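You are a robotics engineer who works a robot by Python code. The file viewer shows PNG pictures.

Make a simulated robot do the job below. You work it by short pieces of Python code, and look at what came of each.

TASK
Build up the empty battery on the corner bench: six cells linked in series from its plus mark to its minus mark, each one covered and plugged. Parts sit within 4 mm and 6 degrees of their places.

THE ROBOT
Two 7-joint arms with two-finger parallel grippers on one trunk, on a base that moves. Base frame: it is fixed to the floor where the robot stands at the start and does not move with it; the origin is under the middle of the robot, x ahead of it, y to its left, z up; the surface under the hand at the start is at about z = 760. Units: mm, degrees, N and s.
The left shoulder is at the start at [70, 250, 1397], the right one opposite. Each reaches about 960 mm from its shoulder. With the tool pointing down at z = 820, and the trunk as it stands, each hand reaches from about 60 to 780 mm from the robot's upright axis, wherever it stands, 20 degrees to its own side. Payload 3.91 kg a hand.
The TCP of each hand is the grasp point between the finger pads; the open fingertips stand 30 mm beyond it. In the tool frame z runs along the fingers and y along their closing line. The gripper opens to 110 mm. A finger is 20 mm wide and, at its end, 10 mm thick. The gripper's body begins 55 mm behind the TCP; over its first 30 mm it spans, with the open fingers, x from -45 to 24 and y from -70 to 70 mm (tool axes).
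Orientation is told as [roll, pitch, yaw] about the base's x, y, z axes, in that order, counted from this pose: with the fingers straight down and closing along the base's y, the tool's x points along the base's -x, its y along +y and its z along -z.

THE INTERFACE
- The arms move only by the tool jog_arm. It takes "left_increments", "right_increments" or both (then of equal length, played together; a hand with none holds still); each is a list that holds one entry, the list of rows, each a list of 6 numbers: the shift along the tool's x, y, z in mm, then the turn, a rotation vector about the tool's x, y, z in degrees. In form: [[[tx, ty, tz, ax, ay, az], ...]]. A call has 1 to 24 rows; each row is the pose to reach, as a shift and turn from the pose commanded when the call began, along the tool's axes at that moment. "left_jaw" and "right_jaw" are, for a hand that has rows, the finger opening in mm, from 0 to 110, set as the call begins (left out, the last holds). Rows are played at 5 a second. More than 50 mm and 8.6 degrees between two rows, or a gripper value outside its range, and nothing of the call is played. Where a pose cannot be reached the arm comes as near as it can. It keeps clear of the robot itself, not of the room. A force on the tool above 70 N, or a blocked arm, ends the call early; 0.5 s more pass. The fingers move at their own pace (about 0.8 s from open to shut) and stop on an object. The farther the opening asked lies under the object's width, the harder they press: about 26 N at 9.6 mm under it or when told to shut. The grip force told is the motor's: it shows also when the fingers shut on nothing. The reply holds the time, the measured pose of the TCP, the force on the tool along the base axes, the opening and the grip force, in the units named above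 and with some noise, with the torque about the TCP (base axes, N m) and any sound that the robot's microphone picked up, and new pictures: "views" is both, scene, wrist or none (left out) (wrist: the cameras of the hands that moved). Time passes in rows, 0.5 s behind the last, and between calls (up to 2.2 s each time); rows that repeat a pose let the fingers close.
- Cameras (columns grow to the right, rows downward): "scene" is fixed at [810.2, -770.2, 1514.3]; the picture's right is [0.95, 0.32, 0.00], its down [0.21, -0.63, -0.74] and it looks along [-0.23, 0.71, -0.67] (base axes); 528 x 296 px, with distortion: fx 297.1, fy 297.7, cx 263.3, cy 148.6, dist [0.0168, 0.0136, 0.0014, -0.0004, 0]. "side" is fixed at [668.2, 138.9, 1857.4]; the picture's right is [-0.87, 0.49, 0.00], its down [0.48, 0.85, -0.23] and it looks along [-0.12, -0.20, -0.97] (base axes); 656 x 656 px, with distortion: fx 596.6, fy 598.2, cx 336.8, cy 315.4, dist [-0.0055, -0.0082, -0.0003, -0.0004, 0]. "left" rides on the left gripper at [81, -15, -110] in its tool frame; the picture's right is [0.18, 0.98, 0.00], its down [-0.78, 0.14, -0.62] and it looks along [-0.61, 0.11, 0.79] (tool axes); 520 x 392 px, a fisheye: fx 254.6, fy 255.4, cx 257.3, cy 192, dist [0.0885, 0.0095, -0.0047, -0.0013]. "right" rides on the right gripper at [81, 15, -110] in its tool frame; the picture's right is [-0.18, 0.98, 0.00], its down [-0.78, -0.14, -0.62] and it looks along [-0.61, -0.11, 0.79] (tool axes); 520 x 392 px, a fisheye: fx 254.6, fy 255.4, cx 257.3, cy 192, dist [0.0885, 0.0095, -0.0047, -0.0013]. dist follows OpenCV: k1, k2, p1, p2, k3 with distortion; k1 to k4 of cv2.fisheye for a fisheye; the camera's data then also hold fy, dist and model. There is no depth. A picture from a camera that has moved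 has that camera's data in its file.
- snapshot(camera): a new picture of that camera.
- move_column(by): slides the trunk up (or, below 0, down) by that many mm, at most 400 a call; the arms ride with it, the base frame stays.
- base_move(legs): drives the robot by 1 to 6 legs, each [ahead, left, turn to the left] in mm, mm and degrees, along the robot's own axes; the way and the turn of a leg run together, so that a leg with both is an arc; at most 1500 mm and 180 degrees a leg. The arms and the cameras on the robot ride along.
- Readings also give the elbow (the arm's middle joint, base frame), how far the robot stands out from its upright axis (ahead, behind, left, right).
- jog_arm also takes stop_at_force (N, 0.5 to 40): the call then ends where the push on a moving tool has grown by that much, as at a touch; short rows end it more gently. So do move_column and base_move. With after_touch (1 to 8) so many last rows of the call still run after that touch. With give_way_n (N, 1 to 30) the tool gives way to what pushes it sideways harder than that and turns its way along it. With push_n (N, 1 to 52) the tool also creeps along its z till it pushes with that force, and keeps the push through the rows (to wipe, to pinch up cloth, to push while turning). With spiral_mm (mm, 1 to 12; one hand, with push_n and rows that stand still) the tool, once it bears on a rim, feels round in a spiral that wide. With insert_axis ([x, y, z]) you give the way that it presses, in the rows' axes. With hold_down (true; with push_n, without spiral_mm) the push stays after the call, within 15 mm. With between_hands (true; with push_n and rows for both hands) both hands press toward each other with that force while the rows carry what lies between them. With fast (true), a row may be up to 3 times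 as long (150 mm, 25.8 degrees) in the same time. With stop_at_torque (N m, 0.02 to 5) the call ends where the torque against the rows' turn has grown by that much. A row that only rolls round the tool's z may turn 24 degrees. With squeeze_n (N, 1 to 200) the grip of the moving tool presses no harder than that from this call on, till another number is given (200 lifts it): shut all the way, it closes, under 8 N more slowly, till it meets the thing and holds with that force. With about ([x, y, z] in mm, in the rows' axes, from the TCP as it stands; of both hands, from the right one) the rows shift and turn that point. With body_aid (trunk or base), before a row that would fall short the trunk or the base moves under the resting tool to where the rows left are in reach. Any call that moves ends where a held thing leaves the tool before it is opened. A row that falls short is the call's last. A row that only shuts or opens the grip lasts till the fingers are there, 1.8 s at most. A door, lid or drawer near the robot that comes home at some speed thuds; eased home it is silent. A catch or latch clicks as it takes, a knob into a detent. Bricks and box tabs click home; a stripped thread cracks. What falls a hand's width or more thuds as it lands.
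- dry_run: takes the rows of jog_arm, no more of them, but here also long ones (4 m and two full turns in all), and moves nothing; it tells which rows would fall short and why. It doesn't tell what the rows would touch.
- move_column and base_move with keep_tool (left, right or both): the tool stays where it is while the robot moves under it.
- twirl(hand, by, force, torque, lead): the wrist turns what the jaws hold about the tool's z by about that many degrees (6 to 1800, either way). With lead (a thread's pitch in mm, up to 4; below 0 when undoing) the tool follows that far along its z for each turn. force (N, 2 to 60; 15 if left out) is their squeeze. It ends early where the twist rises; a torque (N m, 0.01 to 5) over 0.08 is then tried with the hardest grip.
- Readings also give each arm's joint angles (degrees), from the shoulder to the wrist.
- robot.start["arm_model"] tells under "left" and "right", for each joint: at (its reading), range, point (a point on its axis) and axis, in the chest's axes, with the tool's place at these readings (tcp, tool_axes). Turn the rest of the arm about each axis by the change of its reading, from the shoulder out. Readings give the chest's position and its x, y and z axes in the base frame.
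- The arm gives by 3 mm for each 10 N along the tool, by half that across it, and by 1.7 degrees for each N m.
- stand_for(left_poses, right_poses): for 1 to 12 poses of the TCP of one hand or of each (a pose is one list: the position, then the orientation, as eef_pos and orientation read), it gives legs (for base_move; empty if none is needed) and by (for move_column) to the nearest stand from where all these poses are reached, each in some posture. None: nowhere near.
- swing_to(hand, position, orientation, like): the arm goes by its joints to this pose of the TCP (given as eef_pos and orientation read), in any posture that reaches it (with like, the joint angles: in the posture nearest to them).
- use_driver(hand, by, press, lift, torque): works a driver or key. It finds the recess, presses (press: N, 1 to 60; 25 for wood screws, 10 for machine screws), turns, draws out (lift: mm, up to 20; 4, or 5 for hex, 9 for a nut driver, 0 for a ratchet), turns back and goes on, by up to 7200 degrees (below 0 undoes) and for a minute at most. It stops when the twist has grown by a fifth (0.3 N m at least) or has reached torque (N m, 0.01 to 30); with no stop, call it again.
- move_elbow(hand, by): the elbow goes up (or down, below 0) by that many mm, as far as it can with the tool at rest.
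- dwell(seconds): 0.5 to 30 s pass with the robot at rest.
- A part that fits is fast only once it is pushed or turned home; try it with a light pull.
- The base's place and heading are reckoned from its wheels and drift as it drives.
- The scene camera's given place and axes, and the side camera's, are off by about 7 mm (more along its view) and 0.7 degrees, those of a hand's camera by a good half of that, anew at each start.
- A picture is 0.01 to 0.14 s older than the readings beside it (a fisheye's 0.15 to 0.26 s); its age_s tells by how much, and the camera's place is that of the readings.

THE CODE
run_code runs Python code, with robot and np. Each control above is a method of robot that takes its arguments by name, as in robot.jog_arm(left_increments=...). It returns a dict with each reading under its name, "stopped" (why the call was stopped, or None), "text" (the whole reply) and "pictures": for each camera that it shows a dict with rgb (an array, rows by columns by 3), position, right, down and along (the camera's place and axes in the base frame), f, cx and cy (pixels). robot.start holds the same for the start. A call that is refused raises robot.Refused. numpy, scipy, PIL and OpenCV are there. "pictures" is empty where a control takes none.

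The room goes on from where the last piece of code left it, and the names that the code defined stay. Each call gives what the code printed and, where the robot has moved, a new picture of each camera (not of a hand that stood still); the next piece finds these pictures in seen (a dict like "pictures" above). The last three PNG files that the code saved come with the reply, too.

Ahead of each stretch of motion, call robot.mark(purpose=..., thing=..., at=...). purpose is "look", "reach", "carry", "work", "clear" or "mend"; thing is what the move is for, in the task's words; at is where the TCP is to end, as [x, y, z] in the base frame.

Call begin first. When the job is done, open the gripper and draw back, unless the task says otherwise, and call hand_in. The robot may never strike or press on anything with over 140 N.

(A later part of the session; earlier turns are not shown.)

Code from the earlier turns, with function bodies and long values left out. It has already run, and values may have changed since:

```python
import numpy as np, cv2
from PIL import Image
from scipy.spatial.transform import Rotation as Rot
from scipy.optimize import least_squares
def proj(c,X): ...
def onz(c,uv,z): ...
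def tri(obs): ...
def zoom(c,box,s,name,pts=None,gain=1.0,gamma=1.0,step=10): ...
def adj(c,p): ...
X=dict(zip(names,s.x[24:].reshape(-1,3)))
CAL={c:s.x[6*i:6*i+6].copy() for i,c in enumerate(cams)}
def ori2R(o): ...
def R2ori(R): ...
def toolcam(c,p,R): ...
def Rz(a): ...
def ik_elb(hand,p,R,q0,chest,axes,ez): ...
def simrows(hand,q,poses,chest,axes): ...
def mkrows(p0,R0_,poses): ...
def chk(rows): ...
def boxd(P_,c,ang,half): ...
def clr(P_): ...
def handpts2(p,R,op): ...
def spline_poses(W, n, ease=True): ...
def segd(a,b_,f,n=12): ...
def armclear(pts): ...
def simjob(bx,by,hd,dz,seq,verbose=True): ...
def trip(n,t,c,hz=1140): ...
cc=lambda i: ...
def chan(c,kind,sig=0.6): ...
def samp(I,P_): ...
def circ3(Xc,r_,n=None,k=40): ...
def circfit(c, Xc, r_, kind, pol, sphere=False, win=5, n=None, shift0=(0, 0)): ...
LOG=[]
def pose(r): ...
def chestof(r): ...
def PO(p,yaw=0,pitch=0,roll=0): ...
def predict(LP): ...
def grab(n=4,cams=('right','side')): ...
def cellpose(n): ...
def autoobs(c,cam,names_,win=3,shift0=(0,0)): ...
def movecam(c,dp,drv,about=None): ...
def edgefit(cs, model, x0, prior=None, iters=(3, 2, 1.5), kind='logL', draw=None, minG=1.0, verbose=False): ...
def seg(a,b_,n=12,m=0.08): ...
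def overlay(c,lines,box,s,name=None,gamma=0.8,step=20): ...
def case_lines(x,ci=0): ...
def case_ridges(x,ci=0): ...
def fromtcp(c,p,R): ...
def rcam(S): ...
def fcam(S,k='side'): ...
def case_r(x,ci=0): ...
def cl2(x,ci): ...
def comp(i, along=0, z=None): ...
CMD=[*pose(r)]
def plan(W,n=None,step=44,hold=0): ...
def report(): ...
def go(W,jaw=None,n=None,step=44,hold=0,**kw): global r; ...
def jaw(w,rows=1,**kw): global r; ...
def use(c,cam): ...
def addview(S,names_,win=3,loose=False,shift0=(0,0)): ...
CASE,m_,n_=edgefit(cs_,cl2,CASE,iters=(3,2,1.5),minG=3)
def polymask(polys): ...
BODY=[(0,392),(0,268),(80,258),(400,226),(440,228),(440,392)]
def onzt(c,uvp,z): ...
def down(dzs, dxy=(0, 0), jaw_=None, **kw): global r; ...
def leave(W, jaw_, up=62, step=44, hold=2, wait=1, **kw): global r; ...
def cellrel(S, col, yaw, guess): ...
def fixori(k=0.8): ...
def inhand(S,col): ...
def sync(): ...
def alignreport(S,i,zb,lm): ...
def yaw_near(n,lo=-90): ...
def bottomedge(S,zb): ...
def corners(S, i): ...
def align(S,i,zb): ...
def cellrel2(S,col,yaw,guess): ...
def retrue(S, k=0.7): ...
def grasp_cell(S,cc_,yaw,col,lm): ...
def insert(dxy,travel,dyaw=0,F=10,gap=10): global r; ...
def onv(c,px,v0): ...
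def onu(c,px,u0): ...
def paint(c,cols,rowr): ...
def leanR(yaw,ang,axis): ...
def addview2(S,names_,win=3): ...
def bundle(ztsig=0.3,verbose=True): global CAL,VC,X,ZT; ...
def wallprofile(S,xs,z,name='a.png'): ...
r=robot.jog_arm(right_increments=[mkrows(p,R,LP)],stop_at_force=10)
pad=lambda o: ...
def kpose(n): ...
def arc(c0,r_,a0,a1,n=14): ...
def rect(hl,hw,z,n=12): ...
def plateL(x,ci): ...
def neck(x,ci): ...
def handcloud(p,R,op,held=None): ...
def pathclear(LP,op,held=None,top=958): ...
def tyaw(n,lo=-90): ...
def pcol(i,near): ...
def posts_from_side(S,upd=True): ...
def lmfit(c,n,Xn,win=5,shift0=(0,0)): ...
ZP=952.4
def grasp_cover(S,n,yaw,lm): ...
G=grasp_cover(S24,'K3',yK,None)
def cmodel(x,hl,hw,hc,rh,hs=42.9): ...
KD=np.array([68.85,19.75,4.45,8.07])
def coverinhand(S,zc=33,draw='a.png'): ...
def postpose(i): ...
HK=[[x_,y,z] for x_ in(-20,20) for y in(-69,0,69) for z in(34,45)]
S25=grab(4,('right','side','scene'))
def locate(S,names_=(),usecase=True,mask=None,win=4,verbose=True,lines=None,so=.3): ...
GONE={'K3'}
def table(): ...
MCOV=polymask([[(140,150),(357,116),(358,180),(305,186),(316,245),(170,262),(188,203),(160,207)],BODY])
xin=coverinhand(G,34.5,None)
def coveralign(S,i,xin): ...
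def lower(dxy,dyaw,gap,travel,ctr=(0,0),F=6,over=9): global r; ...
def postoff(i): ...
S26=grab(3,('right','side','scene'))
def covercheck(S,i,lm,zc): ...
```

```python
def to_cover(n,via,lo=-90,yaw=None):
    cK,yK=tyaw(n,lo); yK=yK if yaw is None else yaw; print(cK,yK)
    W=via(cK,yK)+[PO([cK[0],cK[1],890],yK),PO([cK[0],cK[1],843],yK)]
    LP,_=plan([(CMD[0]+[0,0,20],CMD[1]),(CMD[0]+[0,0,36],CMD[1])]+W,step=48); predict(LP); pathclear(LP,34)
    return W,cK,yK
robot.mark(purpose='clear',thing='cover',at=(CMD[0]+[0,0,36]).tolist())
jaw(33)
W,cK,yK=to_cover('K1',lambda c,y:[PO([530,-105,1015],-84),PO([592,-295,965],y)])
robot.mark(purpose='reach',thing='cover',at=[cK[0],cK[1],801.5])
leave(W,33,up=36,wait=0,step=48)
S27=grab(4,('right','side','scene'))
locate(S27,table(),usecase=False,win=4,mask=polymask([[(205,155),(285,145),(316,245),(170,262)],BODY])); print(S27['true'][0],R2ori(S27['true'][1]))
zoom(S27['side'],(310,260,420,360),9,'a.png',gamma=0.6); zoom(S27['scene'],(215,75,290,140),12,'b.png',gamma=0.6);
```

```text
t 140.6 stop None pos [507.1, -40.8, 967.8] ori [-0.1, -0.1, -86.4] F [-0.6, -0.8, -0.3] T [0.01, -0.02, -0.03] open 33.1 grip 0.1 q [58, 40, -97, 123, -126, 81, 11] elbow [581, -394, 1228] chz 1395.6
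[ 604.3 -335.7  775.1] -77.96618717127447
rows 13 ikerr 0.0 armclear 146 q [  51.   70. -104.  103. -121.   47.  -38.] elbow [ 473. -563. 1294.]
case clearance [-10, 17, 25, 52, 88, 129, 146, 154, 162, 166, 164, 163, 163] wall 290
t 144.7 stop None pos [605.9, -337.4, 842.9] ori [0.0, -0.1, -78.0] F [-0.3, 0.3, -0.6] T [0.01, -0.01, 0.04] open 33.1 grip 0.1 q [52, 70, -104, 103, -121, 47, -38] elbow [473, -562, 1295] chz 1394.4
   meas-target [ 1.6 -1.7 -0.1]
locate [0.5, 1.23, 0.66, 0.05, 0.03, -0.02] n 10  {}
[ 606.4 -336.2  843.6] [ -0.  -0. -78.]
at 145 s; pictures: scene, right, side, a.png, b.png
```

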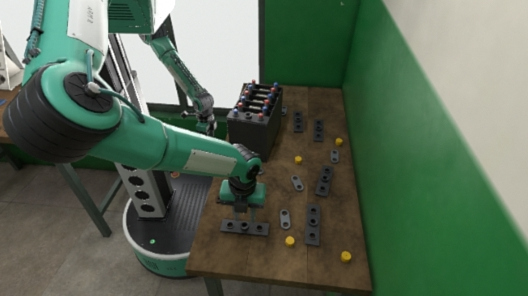

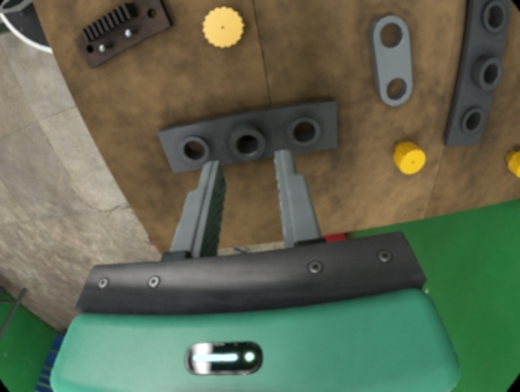

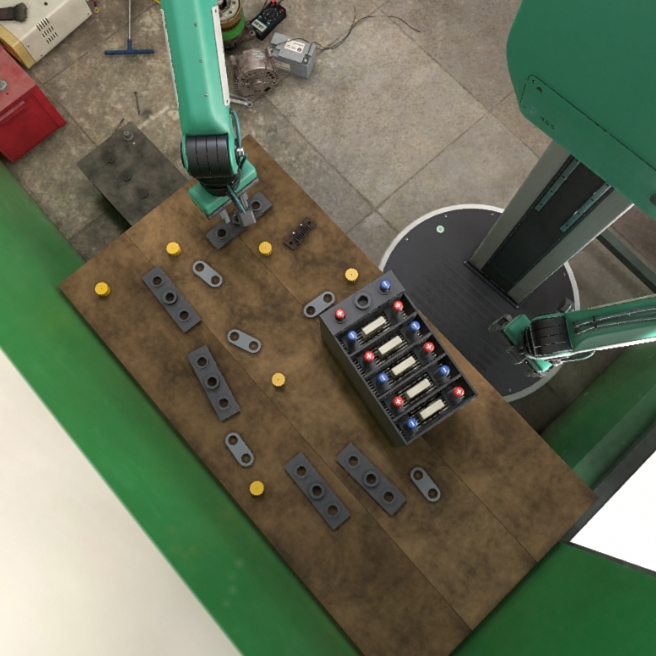

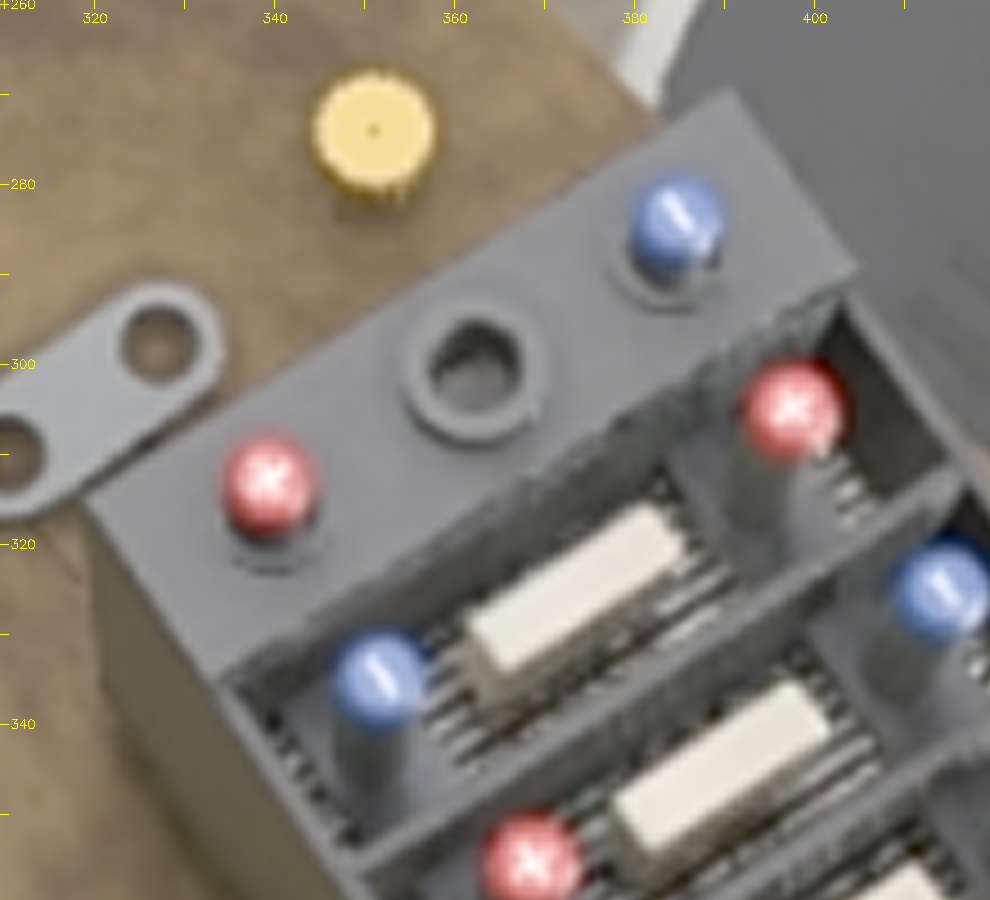

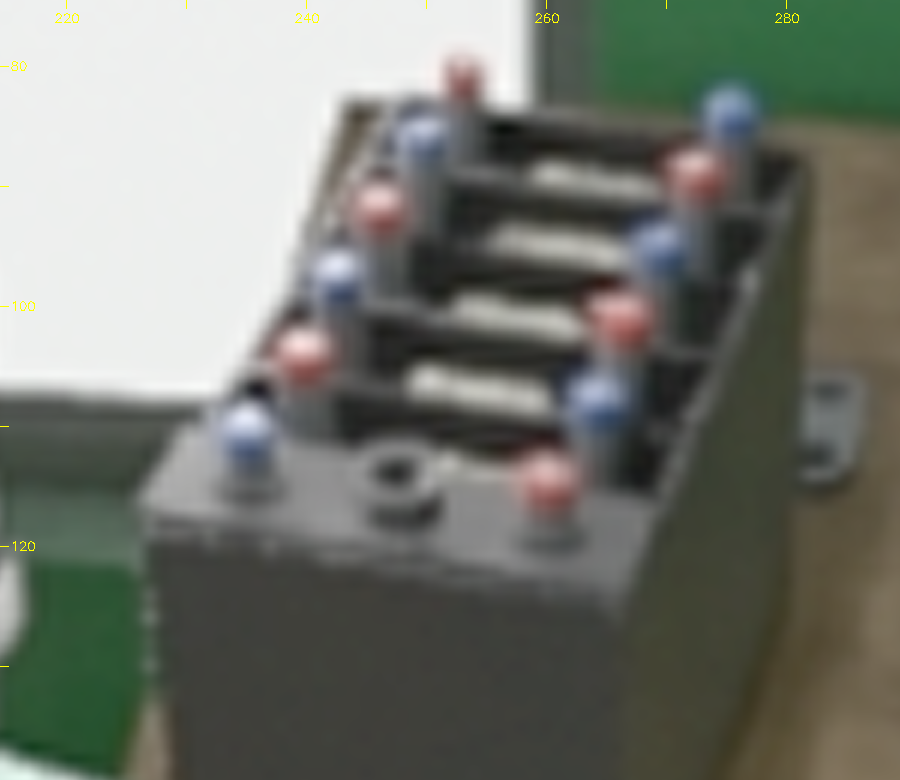

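```python
def seated(S,i,zfix=None,extra=()):
    cs=[fcam(S),fcam(S,'scene')]+list(extra); c0=comp(i); x0=np.array([0,0,4.5,0.])
    def md(x,ci):
        F=lambda P_:(P_@Rz(x[3]).T+x[:3])@Rz(CASE[3]).T+c0
        L=[(F(arc([0,0,10.3],7.65,0,350,24)),0,'logL')]
        if ci==0: L+=[(F(seg([s_*68.85,-19,0],[s_*68.85,19,0],8)),0,'B') for s_ in(-1,1)]+[(F(seg([-68,s_*19.7,0],[68,s_*19.7,0],24)),0,'L') for s_ in(-1,1)]
        return L
    x,m_,n_=edgefit(cs,md,x0,prior=lambda x:(x-x0)/[3,3,4 if zfix is None else .05,2],iters=(2,1.5,1.2),minG=2); print('cover',i,'along, across, top above rim, yaw',np.round(x,2).tolist(),m_,n_); return x
seated(S27,6); _=posts_from_side(S27)
def grasp_cover(S,n,yaw):
    retrue(S); c_=X[n+'m']; c_=(X[n+'a']+X[n+'b']+X[n+'m'])/3; tgt=np.r_[c_[:2],801.7]
    robot.mark(purpose='reach',thing='cover',at=tgt.tolist())
    go([PO(tgt+[0,0,20],yaw),PO(tgt,yaw)],n=5,jaw=36.5 if r['right_opening']<30 else None)
    assert r['stopped'] is None and abs(r['right_force'][2])<8
    jaw(0); assert 23<r['right_opening']<27
    G=grab(4,('right',)); G['xin']=coverinhand(G,32); CMD[0]=np.r_[tgt[:2],770.4+G['xin'][2]]; GONE.add(n); return G
G=grasp_cover(S27,'K1',yK)
```

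```text
cover 6 along, across, top above rim, yaw [0.24, 0.18, 8.2, -0.34] 0.18 109
1 [[2.8, -0.9], [2.6, -1.1]]
2 [[1.2, 0.3], [1.4, 0.4]]
3 [[0.1, -1.8], [0.2, -1.8]]
4 [[-1.1, -1.0], [-0.8, -1.1]]
5 [[2.4, -2.0], [2.5, -2.0]]
6 [[-0.9, -1.8], [-0.6, -1.9]]
t 146.2 stop None pos [603.3, -335.3, 800.5] ori [0.0, -0.1, -78.0] F [0.9, -0.6, 1.1] T [0.0, 0.04, 0.01] open 33.1 grip 0.1 q [48, 66, -104, 97, -122, 43, -37] elbow [481, -550, 1270] chz 1394.4
   meas-target [-1.   0.4 -1.2]
t 146.7 stop None pos [603.0, -335.1, 800.6] ori [0.0, -0.1, -78.0] F [-0.3, 0.0, 0.5] T [-0.03, -0.01, -0.01] open 25.1 grip 26.0 q [48, 66, -104, 97, -122, 43, -37] elbow [481, -550, 1270] chz 1394.4
cover in hand [-1.63, -0.12, 31.72, 0.13, -0.02, 0.42] 0.23 140
at 147 s; pictures: scene, right, side, a.png
```

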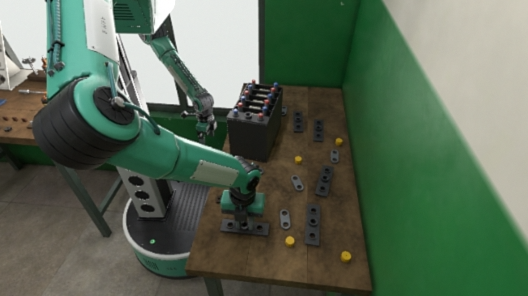

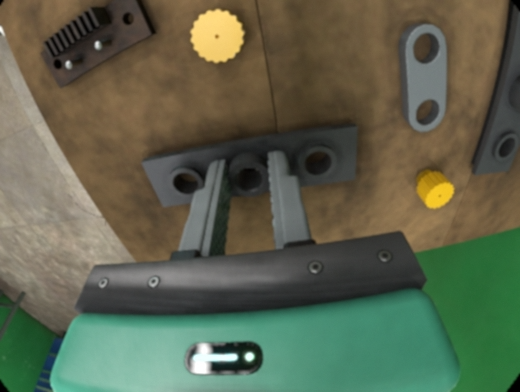

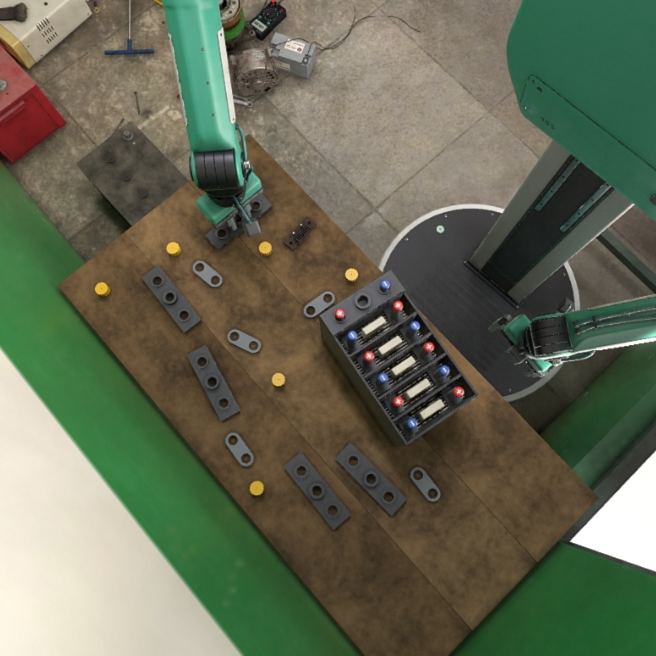

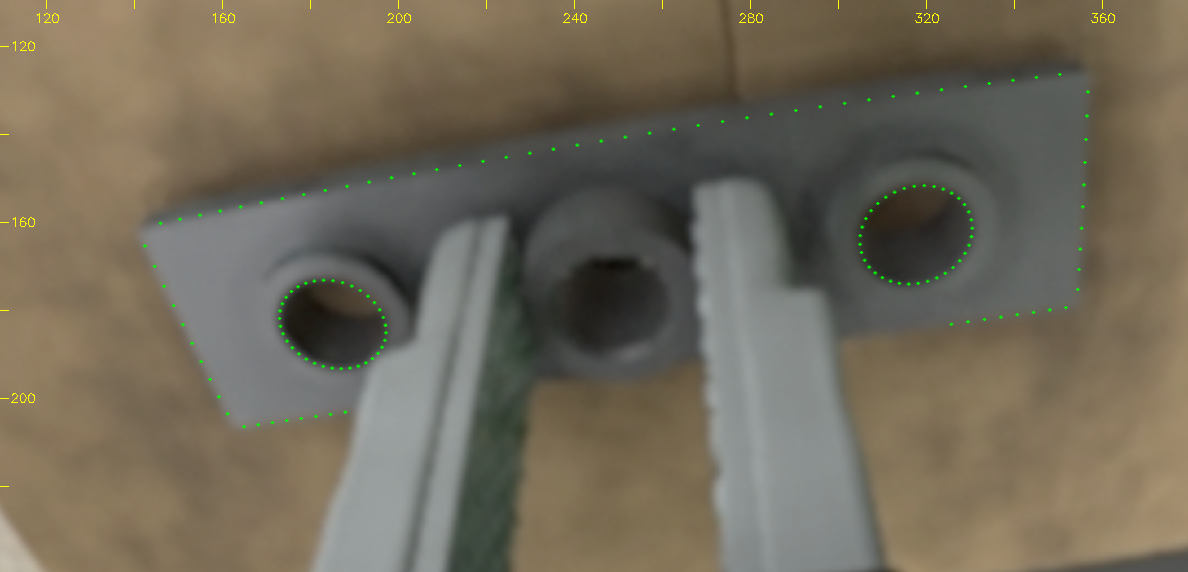

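```python
def carry_cover(G,i,via,lm):
    xin=G['xin']; ci,yi=postpose(i); ty=yi-90+xin[3]; Rt=ori2R([0,0,ty])
    t=np.r_[ci[:2]-(Rt@[xin[0],xin[1],0])[:2],966+xin[2]+10]; p_=CMD[0]
    W=[(p_+[0,0,40],CMD[1])]+via(t,ty)+[PO(t,ty)]
    LP,_=plan(W,hold=2); o=predict(LP); pathclear(LP,25,HK)
    robot.mark(purpose='carry',thing='cover',at=[t[0],t[1],935+xin[2]])
    go(W,hold=2); assert r['stopped'] is None
    S=grab(4,('right','side')); x2=coverinhand(S,xin[2],None)
    locate(S,lm+table(),usecase=False,mask=MCOV,win=5); d,dy=coveralign(S,i,xin)
    overlay(S['cam'],cl2(CASE,0)+[arc(X[n]-[0,0,dz_],7.0,0,360,24) for n in('T%dn'%i,'T%df'%i) for dz_ in(22,50)]+[np.array([X[n] for n in lm])],(100,0,420,260),3.6,'a.png',gamma=0.6)
    return S,d,dy
S28,d,dy=carry_cover(G,5,lambda t,ty:[PO([585,-270,940],-80),PO([540,-120,1020],-84),PO(t+[3,-18,17],ty)],'T3n T3f T4n T4f'.split())
```

```text
rows 14 ikerr 0.0 armclear 176 q [  62.   35.  -94.  123. -120.   86.   13.] elbow [ 601. -359. 1231.]
case clearance [163, 163, 155, 138, 126, 123, 129, 97, 61, 29, 20, 22, 13, 5] wall 277
t 150.6 stop None pos [506.4, -3.4, 1007.4] ori [0.1, 0.2, -85.8] F [-0.3, 0.7, -0.6] T [-0.02, 0.03, -0.01] open 25.1 grip 26.1 q [61, 35, -94, 124, -122, 86, 13] elbow [603, -359, 1229] chz 1396.4
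   meas-target [-2.1 -2.  -0.3]
cover in hand [0.66, -0.38, 30.99, 1.24, 0.09, -0.93] 0.22 108
locate [0.5, 2.78, 0.52, 0.02, -0.01, 0.06] n 16  {'T3n': [0.1, -0.6], 'T3f': [-0.6, -0.1], 'T4n': [-0.1, 0.1], 'T4f': [0.1, 0.3]}
true [ 506.9   -0.6 1007.9] [0.11, 0.21, -85.74] shift [1.59, -0.89] dyaw -0.31 underside z 966.4 966.0
at 151 s; pictures: scene, right, side, a.png
```

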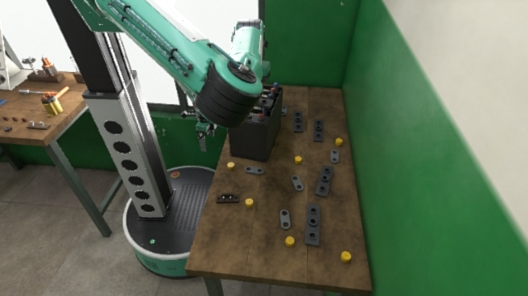

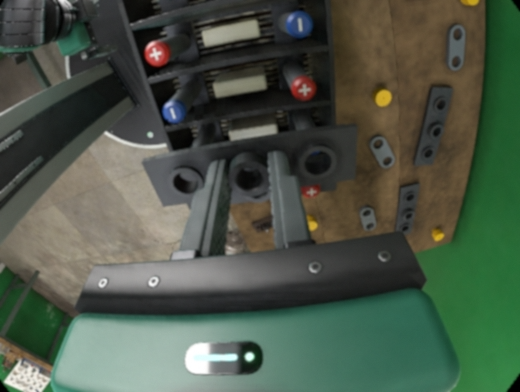

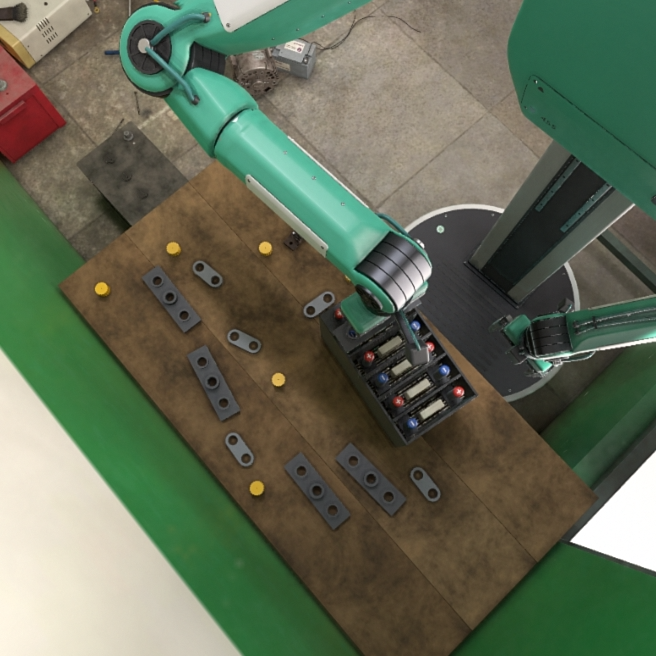

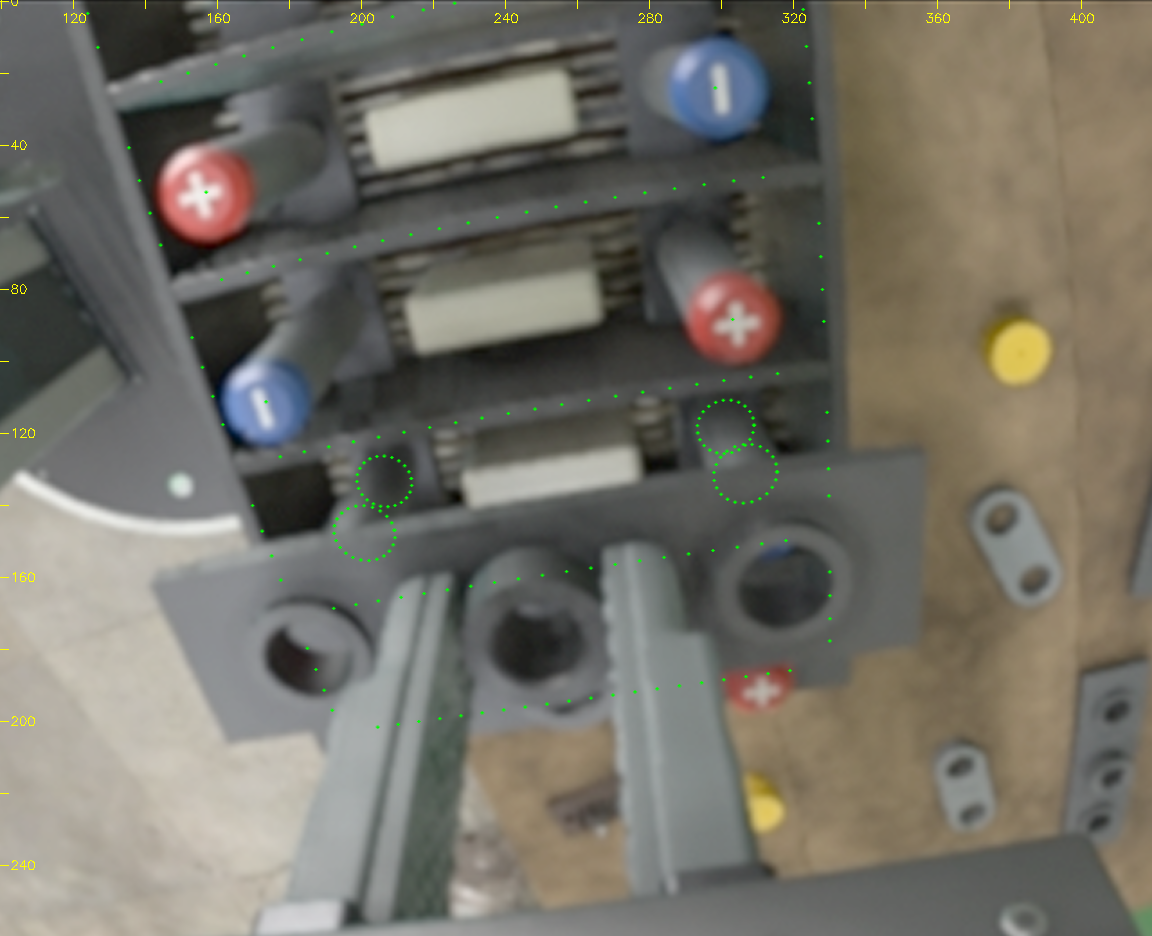

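```python
TC=toolcam(rcam(S28),*S28['pose'])
a=overlay(TC,cmodel(G['xin'],*KD)[:-1],(130,115,370,215),5,gamma=0.6)
b_=overlay(toolcam(rcam(G),*G['pose']),cmodel(G['xin'],*KD)[:-1],(130,115,370,215),5,gamma=0.6)
Image.fromarray(np.vstack([a,b_])).save('a.png')
x0=G['xin']; x,m_,n_=edgefit([TC],lambda x,ci:cmodel(x,*KD)[:-1],x0,prior=lambda x:(x-x0)/[1,.3,.5,.5,.5,.3],iters=(1.8,1.5,1.2),minG=1.0,verbose=True); print(np.round(x,2).tolist(),m_,n_)
```

```text
cam 0 line 0 n 33 / 36 med -0.04 sd 0.5
  cam 0 line 1 n 36 / 36 med -0.18 sd 0.33
  cam 0 line 2 n 26 / 40 med 0.33 sd 0.31
  cam 0 line 3 n 10 / 10 med -0.17 sd 0.17
  cam 0 line 4 n 7 / 8 med 0.05 sd 0.22
  cam 0 line 5 n 6 / 10 med 0.6 sd 0.5
  cam 0 line 6 n 3 / 8 med 0.59 sd 0.41
[-1.69, -0.01, 32.08, 0.04, 0.42, 0.37] 0.21 127
at 151 s; pictures: a.png
```

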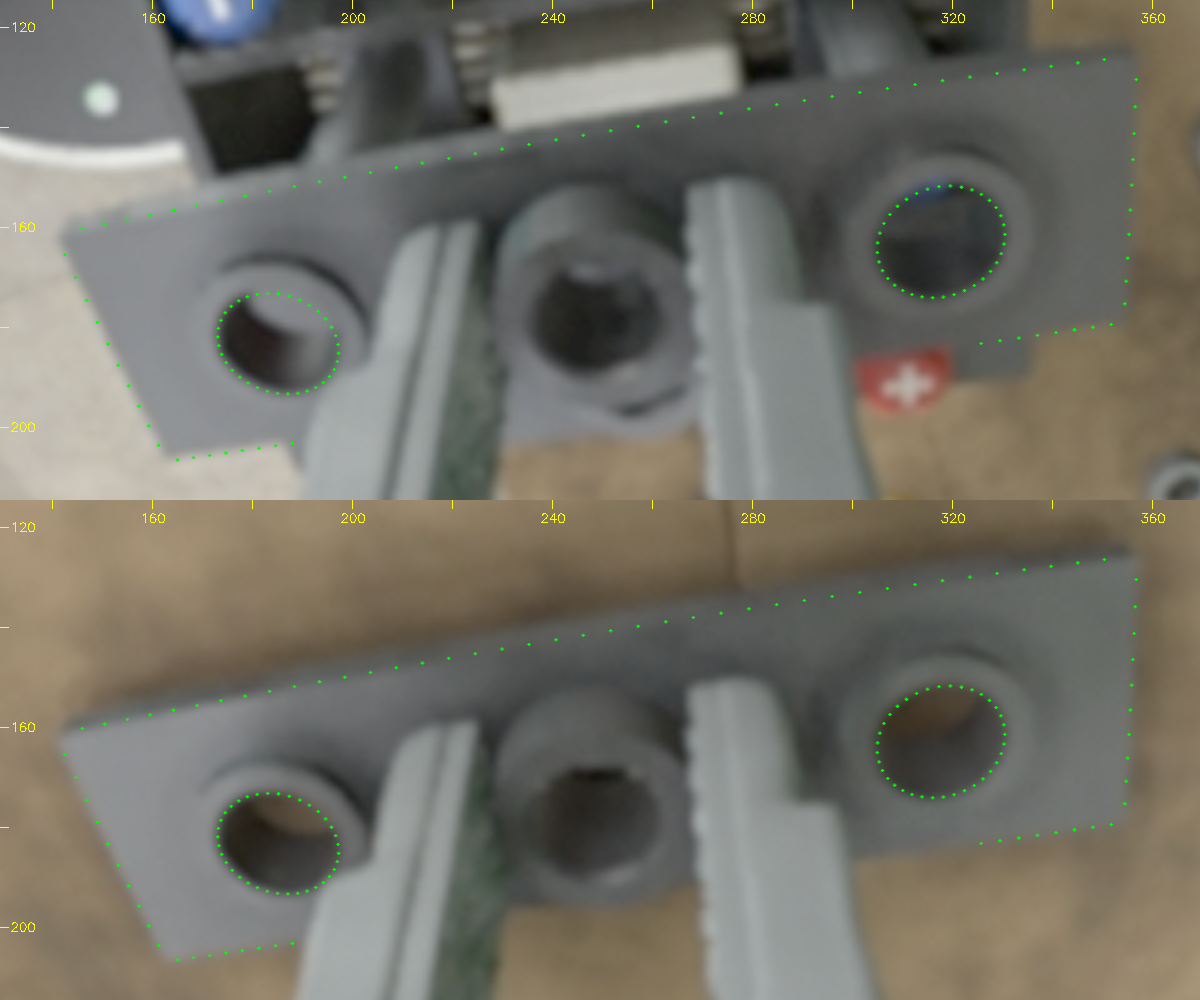

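```python
def coverrefit(S,x0):
    TC=toolcam(rcam(S),*S['pose'])
    x,m_,n_=edgefit([TC],lambda x,ci:cmodel(x,*KD)[:-1],x0,prior=lambda x:(x-x0)/[1,.3,.5,.5,.5,.3],iters=(1.8,1.5,1.2),minG=1.0); print('refit change',np.round(x-x0,2).tolist(),m_,n_); return x
def carry_cover(G,i,via,lm):
    xin=G['xin']; ci,yi=postpose(i); ty=yi-90+xin[3]; Rt=ori2R([0,0,ty])
    t=np.r_[ci[:2]-(Rt@[xin[0],xin[1],0])[:2],966+xin[2]+10]; p_=CMD[0]
    W=[(p_+[0,0,40],CMD[1])]+via(t,ty)+[PO(t,ty)]
    LP,_=plan(W,hold=2); o=predict(LP); pathclear(LP,25,HK)
    robot.mark(purpose='carry',thing='cover',at=[t[0],t[1],935+xin[2]])
    go(W,hold=2); assert r['stopped'] is None
    S=grab(4,('right','side')); x2=coverrefit(S,xin)
    locate(S,lm+table(),usecase=False,mask=MCOV,win=5); d,dy=coveralign(S,i,xin)
    overlay(S['cam'],cl2(CASE,0)+[arc(X[n]-[0,0,dz_],7.0,0,360,24) for n in('T%dn'%i,'T%df'%i) for dz_ in(22,50)]+[np.array([X[n] for n in lm])],(100,0,420,260),3,'a.png',gamma=0.6)
    return S,d,dy
def covercheck(S,i,lm,xin):
    locate(S,lm+table(),usecase=False,mask=MCOV,win=5); x=coverrefit(S,xin); p_,R_=S['true']
    c_=p_+R_@x[:3]; print('plate top above rim',round(c_[2]-CASE[2],1),'offset',(Rz(CASE[3]).T@(c_-comp(i)))[:2].round(1),'tcp z',round(p_[2],1)); return c_
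lower(d,dy,9,41.5,(Rz(CASE[3])@[-1.2,1.4,0])[:2])
S29=grab(3,('right',)); covercheck(S29,5,'T3n T3f T4n T4f'.split(),G['xin'])
zoom(S29['right'],(110,40,400,260),4,'a.png',gamma=0.6);
```

```text
t 153.2 stop stopped in row 10 (right hand): the force on the tool changed by as much as was asked; the commanded pose now lies on the row's line, as far along as the tool got pos [506.6, -2.9, 970.6] ori [0.1, -0.2, -86.2] F [0.5, -0.2, -0.2] T [-0.03, -0.01, -0.01] open 25.1 grip 26.5 q [59, 34, -97, 120, -125, 83, 13] elbow [593, -357, 1216] chz 1395.1
   >> ["stopped in row 10 (right hand): the force on the tool changed by as much as was asked; the commanded pose now lies on the row's line, as far along as the tool got"]
   went down 36.8 of expected 41.5
locate [1.22, 0.99, 2.27, 0.08, 0.05, 0.17] n 15  {'T3n': [0.1, -0.5], 'T3f': [-0.7, -0.1], 'T4n': [-0.5, 0.8], 'T4f': [0.1, 0.7]}
refit change [0.12, 0.83, -0.2, 0.33, 0.19, 0.58] 0.17 105
plate top above rim 11.7 offset [ 2.6 -2.1] tcp z 972.9
at 153 s; pictures: scene, right, side, a.png
```

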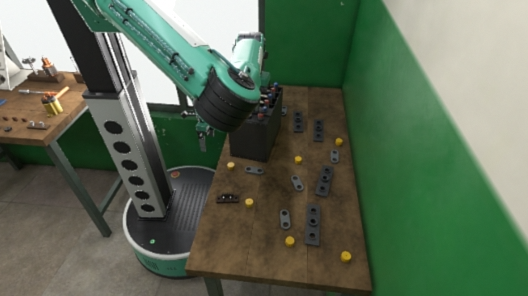

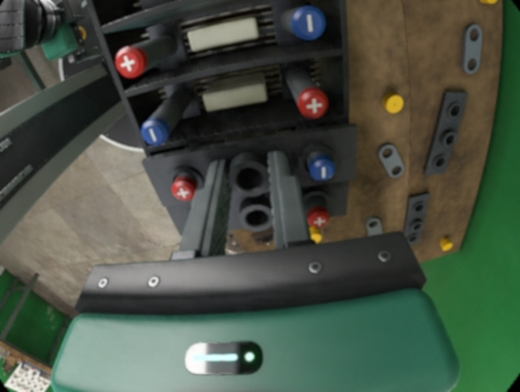

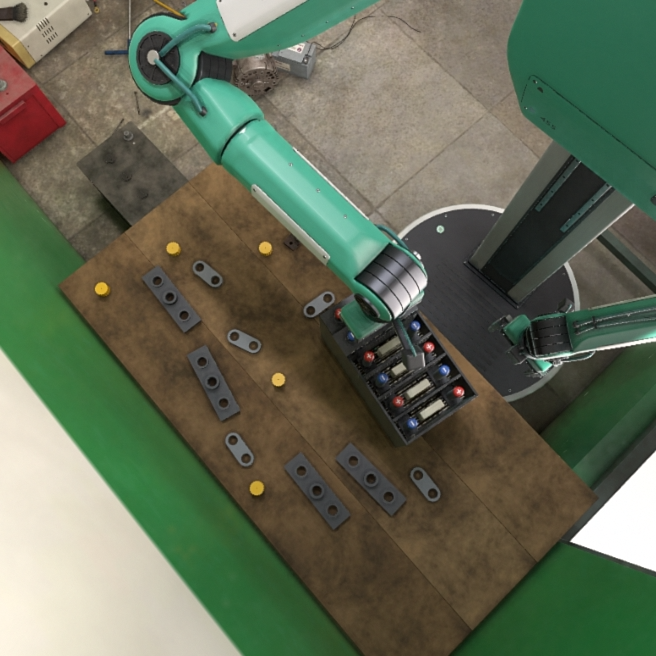

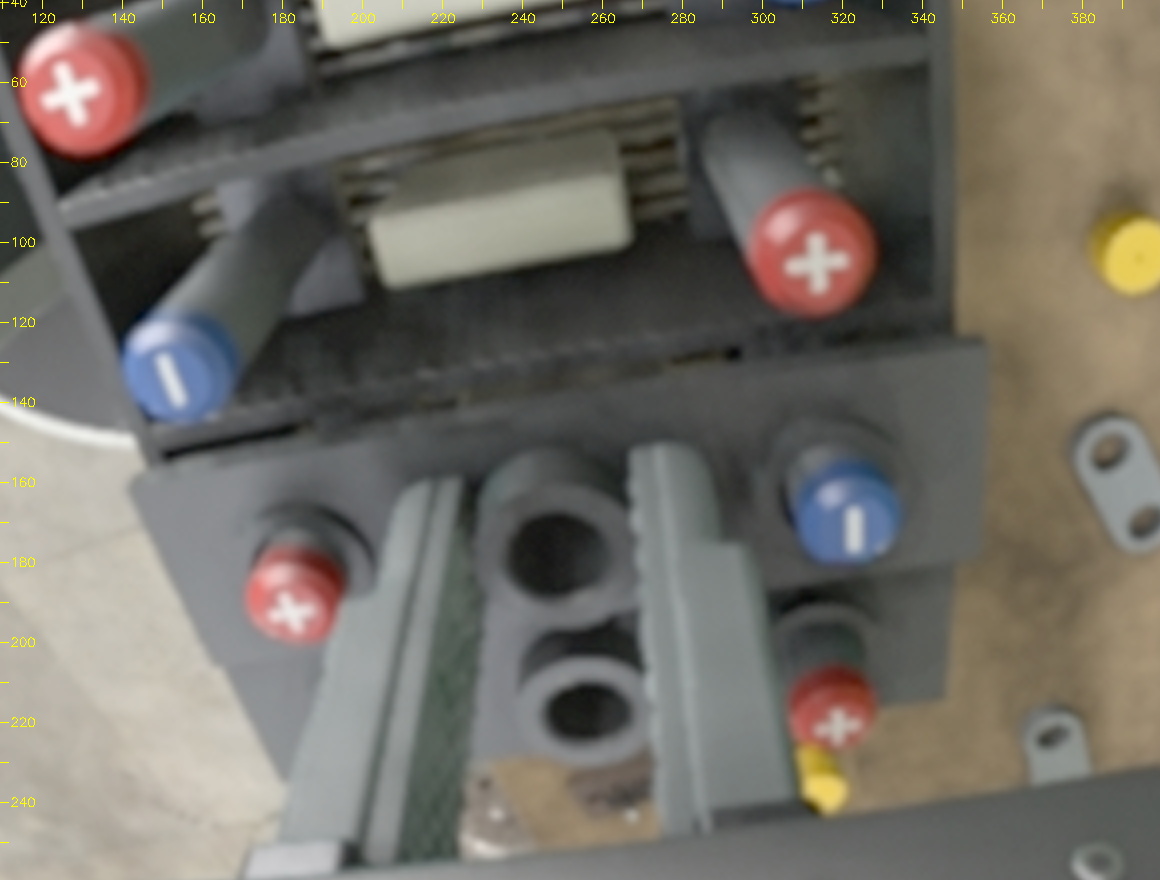

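```python
def nudge_down(d,travel,F=6,lift=0.8,over=7,dyaw=0):
    global r
    p,R=CMD; R2_=Rz(dyaw)@R; zs=[-lift,-lift,1]+list(np.arange(3,travel+over,2.)); fr=[.6,1,1]+[1]*30
    LP=[(p+np.r_[np.array(d)*f_,-z],R2_) for z,f_ in zip(zs,fr)]
    z0=r['right_eef_pos'][2]; r=robot.jog_arm(right_increments=[mkrows(p,R,LP)],stop_at_force=F); report()
    print('   went down',round(z0-r['right_eef_pos'][2],1),'of expected',round(travel,1)); CMD[0]=pose(r)[0].copy(); CMD[1]=R2_
robot.mark(purpose='mend',thing='cover',at=comp(5,0,967).tolist())
nudge_down((Rz(CASE[3])@[-1.9,2.4,0])[:2],6.5)
S30=grab(3,('right',)); covercheck(S30,5,'T3n T3f T4n T4f'.split(),G['xin'])
zoom(S30['right'],(110,40,400,260),4,'a.png',gamma=0.6);
```

```text
t 154.8 stop stopped in row 5 (right hand): the force on the tool changed by as much as was asked; the commanded pose now lies on the row's line, as far along as the tool got pos [505.9, 1.7, 971.4] ori [0.2, -0.2, -86.2] F [3.3, -1.0, -1.1] T [0.0, -0.01, 0.02] open 25.1 grip 25.9 q [59, 34, -96, 120, -125, 84, 13] elbow [595, -354, 1214] chz 1395.1
   >> ["stopped in row 5 (right hand): the force on the tool changed by as much as was asked; the commanded pose now lies on the row's line, as far along as the tool got"]
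   went down -0.8 of expected 6.5
locate [1.41, 0.39, 1.71, 0.05, 0.06, 0.09] n 15  {'T3n': [0.1, -0.1], 'T3f': [-0.7, -0.1], 'T4n': [-0.2, 0.7], 'T4f': [0.1, 0.7]}
refit change [0.09, -0.02, -0.02, -0.03, 0.46, -0.18] 0.2 107
plate top above rim 11.7 offset [1.6 1.9] tcp z 973.1
at 155 s; pictures: scene, right, side, a.png
```

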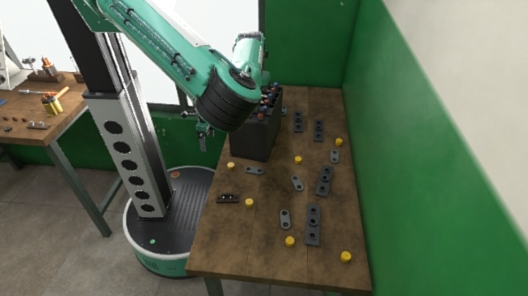

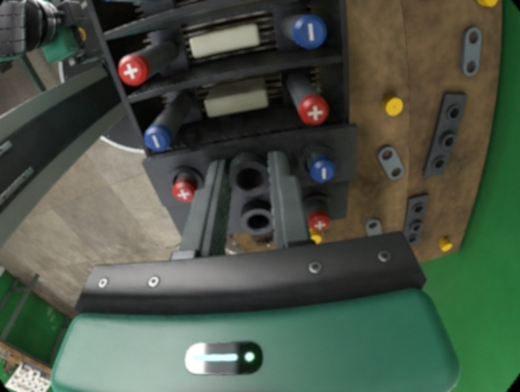

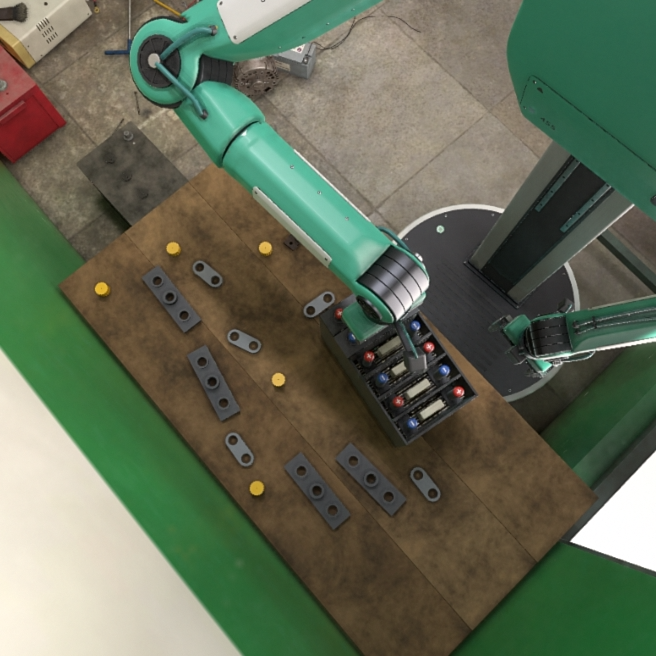

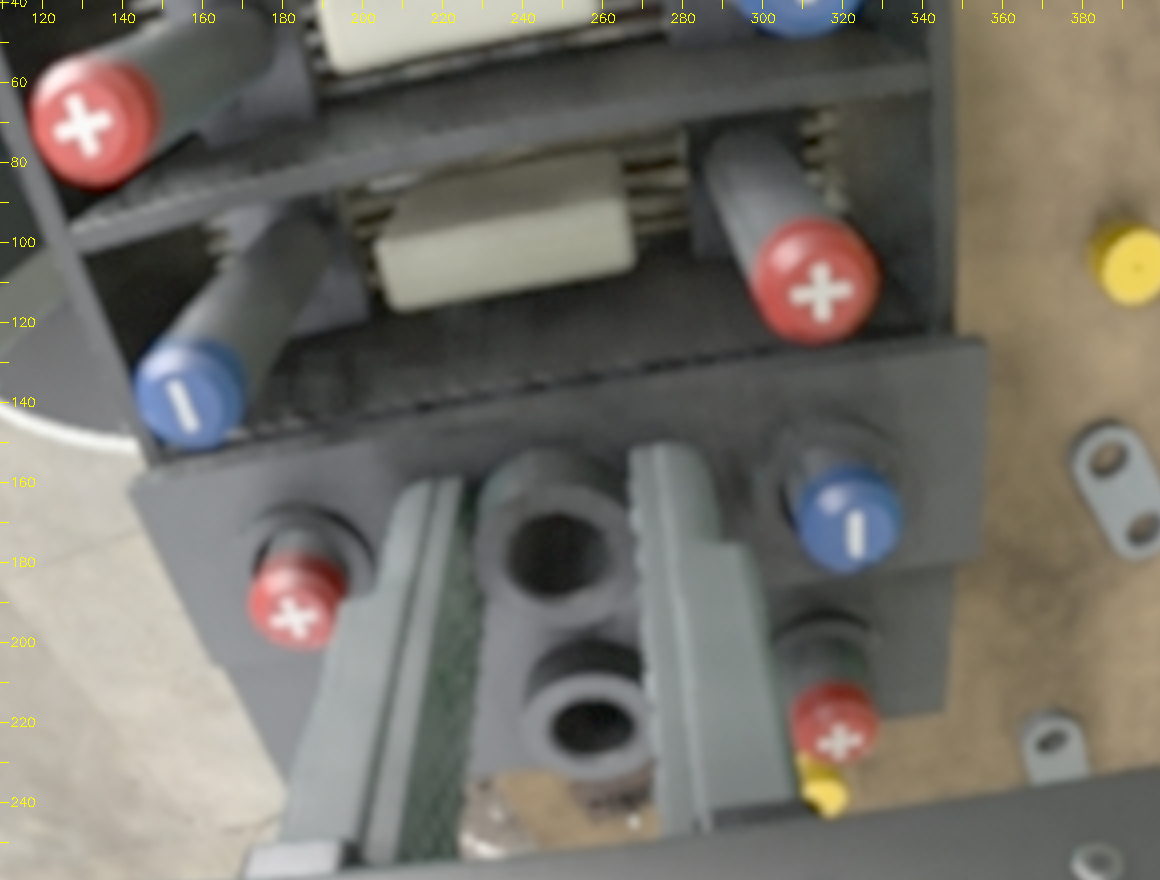

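```python
def pushslide(path,push=4,**kw):
    # path: offsets (along, across) in the case frame from the commanded pose
    global r
    p,R=CMD; LP=[(p+Rz(CASE[3])@[a,b_,0],R) for a,b_ in path]
    z0=r['right_eef_pos'][2]; r=robot.jog_arm(right_increments=[mkrows(p,R,LP)],push_n=push,**kw); report()
    print('   went down',round(z0-r['right_eef_pos'][2],1)); CMD[0]=pose(r)[0].copy()
robot.mark(purpose='mend',thing='cover',at=comp(5,0,967).tolist())
pushslide([(-1,-.5),(-1.8,-1.0),(-2.1,-1.4),(-2.1,-1.7),(-2.1,-2.0)]+[(-2.1,-2.0)]*5)
S31=grab(3,('right',)); covercheck(S31,5,'T3n T3f T4n T4f'.split(),G['xin'])
zoom(S31['right'],(110,40,400,260),4,'a.png',gamma=0.6);
```

```text
t 157.0 stop None pos [504.2, -1.0, 966.4] ori [0.3, -0.1, -86.2] F [3.6, 0.0, 0.6] T [0.01, -0.09, -0.01] open 25.1 grip 25.9 q [58, 34, -97, 120, -126, 83, 13] elbow [591, -357, 1214] chz 1395.2
   went down 5.0
locate [1.09, 0.85, 2.43, -0.04, 0.01, 0.16] n 14  {'T3n': [0.2, -0.2], 'T3f': [-0.7, -0.1], 'T4n': [-0.2, 0.5], 'T4f': [0.1, 0.6]}
refit change [0.13, -0.4, -0.24, -0.34, 0.18, -0.83] 0.23 97
plate top above rim 7.7 offset [-0.9 -0.2] tcp z 968.8
at 157 s; pictures: scene, right, side, a.png
```

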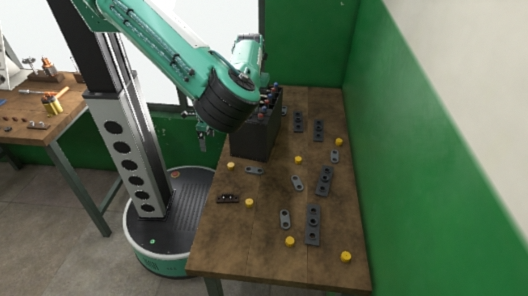

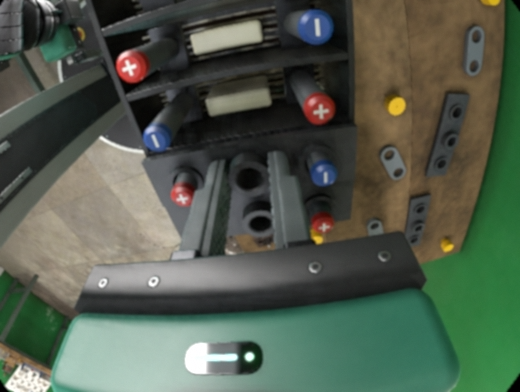

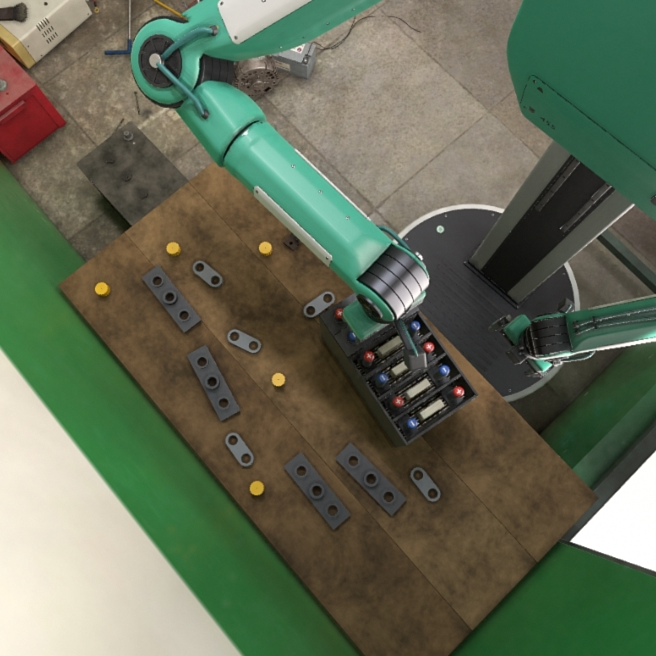

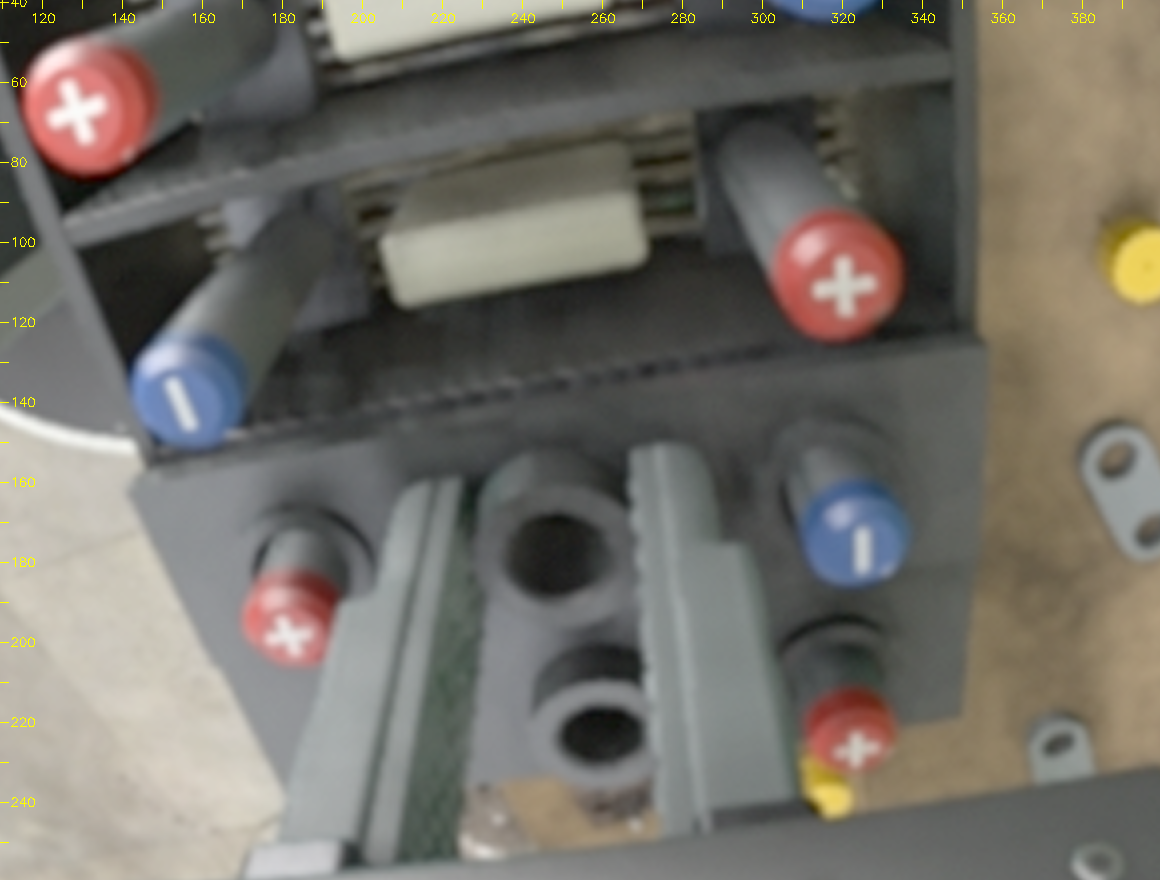

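```python
def neckobs(c,P_,win=4): return circfit(c,P_,7.65,'logL',1,False,win)
g=comp(6,0,CASE[2]+6+10.3); ob=[(fcam(S27),neckobs(fcam(S27),g,2)[0])]
for S in (S29,S30,S31):
    f_=neckobs(S['cam'],g); ob.append((S['cam'],f_[0])); print(f_)
P_,e=tri(ob); print('neck 6',(Rz(CASE[3]).T@(P_-comp(6))).round(1),[q.tolist() for q in e],'plate top',round(P_[2]-10.3-CASE[2],1))
TC=toolcam(rcam(S31),*S31['pose']); print('own neck',circfit(TC,[G['xin'][0],0,G['xin'][2]-10.3],7.65,'logL',1,False,3),proj(TC,[G['xin'][0],0,G['xin'][2]-10.3]))
```

```text
(array([256.6, 217.8]), np.float64(7.186301129916331), np.float64(4.996646881103516))
(array([257.7, 221.6]), np.float64(6.996329732399854), np.float64(5.337196350097656))
(array([260.1, 223.5]), np.float64(6.993362266910523), np.float64(5.327093601226807))
neck 6 [-0.3  0.  16.8] [[0.1, -0.1], [-0.0, 0.1], [0.1, -0.0], [0.2, -0.1]] plate top 6.5
own neck (array([248.5, 178.7]), np.float64(7.550175298493659), np.float64(3.910696506500244)) [[249.5 178.6]]
at 157 s; pictures: none, as the robot has not moved
```

```python
MF=lambda:polymask([[(205,155),(285,145),(316,245),(170,262)],BODY])
def next_cover(n,via,yaw=None):
    robot.mark(purpose='clear',thing='cover',at=(CMD[0]+[0,0,36]).tolist())
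    jaw(33)
    W,cK,yK=to_cover(n,via,yaw=yaw)
    robot.mark(purpose='reach',thing='cover',at=[cK[0],cK[1],801.5])
    leave(W,33,up=36,wait=0,step=48); assert r['stopped'] is None
    S=grab(4,('right','side','scene'))
    locate(S,table(),usecase=False,win=4,mask=MF()); print(S['true'][0],R2ori(S['true'][1])); return S,yK
S32,yK=next_cover('K2',lambda c,y:[PO([560,-50,1018],-72),PO([740,-215,960],-10)])
seated(S32,6); seated(S32,5); TPn=posts_from_side(S32)
zoom(S32['side'],(310,260,440,380),8,'a.png',gamma=0.6);
```

```text
t 157.6 stop None pos [501.8, -1.0, 967.0] ori [0.3, -0.1, -86.2] F [-0.5, -0.4, 0.8] T [0.0, -0.01, 0.01] open 33.1 grip 0.1 q [58, 34, -97, 120, -126, 83, 13] elbow [591, -354, 1212] chz 1395.2
[ 788.1 -259.8  775.1] 9.552725239939207
rows 20 ikerr 0.0 armclear 143 q [  61.   50. -101.   72. -100.   53. -145.] elbow [ 565. -453. 1258.]
case clearance [-13, 12, 24, 29, 30, 37, 52, 73, 95, 113, 132, 133, 138, 147, 163, 186, 205, 207, 206, 206] wall 94
t 162.9 stop None pos [785.9, -260.5, 842.9] ori [0.2, -0.2, 9.6] F [0.4, 0.8, 0.2] T [0.01, 0.01, 0.02] open 33.1 grip 0.1 q [61, 50, -102, 73, -100, 52, -144] elbow [566, -458, 1260] chz 1397.4
   meas-target [-2.2 -0.7 -0.1]
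locate [1.29, 0.41, 0.37, -0.02, -0.13, -0.02] n 12  {}
[ 787.2 -260.1  843.3] [ 0.2 -0.3  9.6]
cover 6 along, across, top above rim, yaw [-0.1, 0.0, 6.63, -0.37] 0.19 91
cover 5 along, across, top above rim, yaw [-0.36, 0.04, 5.34, 0.46] 0.23 100
1 [[2.7, -0.9], [2.6, -1.1]]
2 [[1.2, 0.3], [1.4, 0.5]]
3 [[0.1, -1.8], [0.2, -1.8]]
4 [[-1.1, -1.0], [-0.9, -1.1]]
5 [[0.5, -1.3], [0.4, -1.1]]
6 [[-0.9, -1.8], [-0.6, -1.9]]
at 163 s; pictures: scene, right, side, a.png
```

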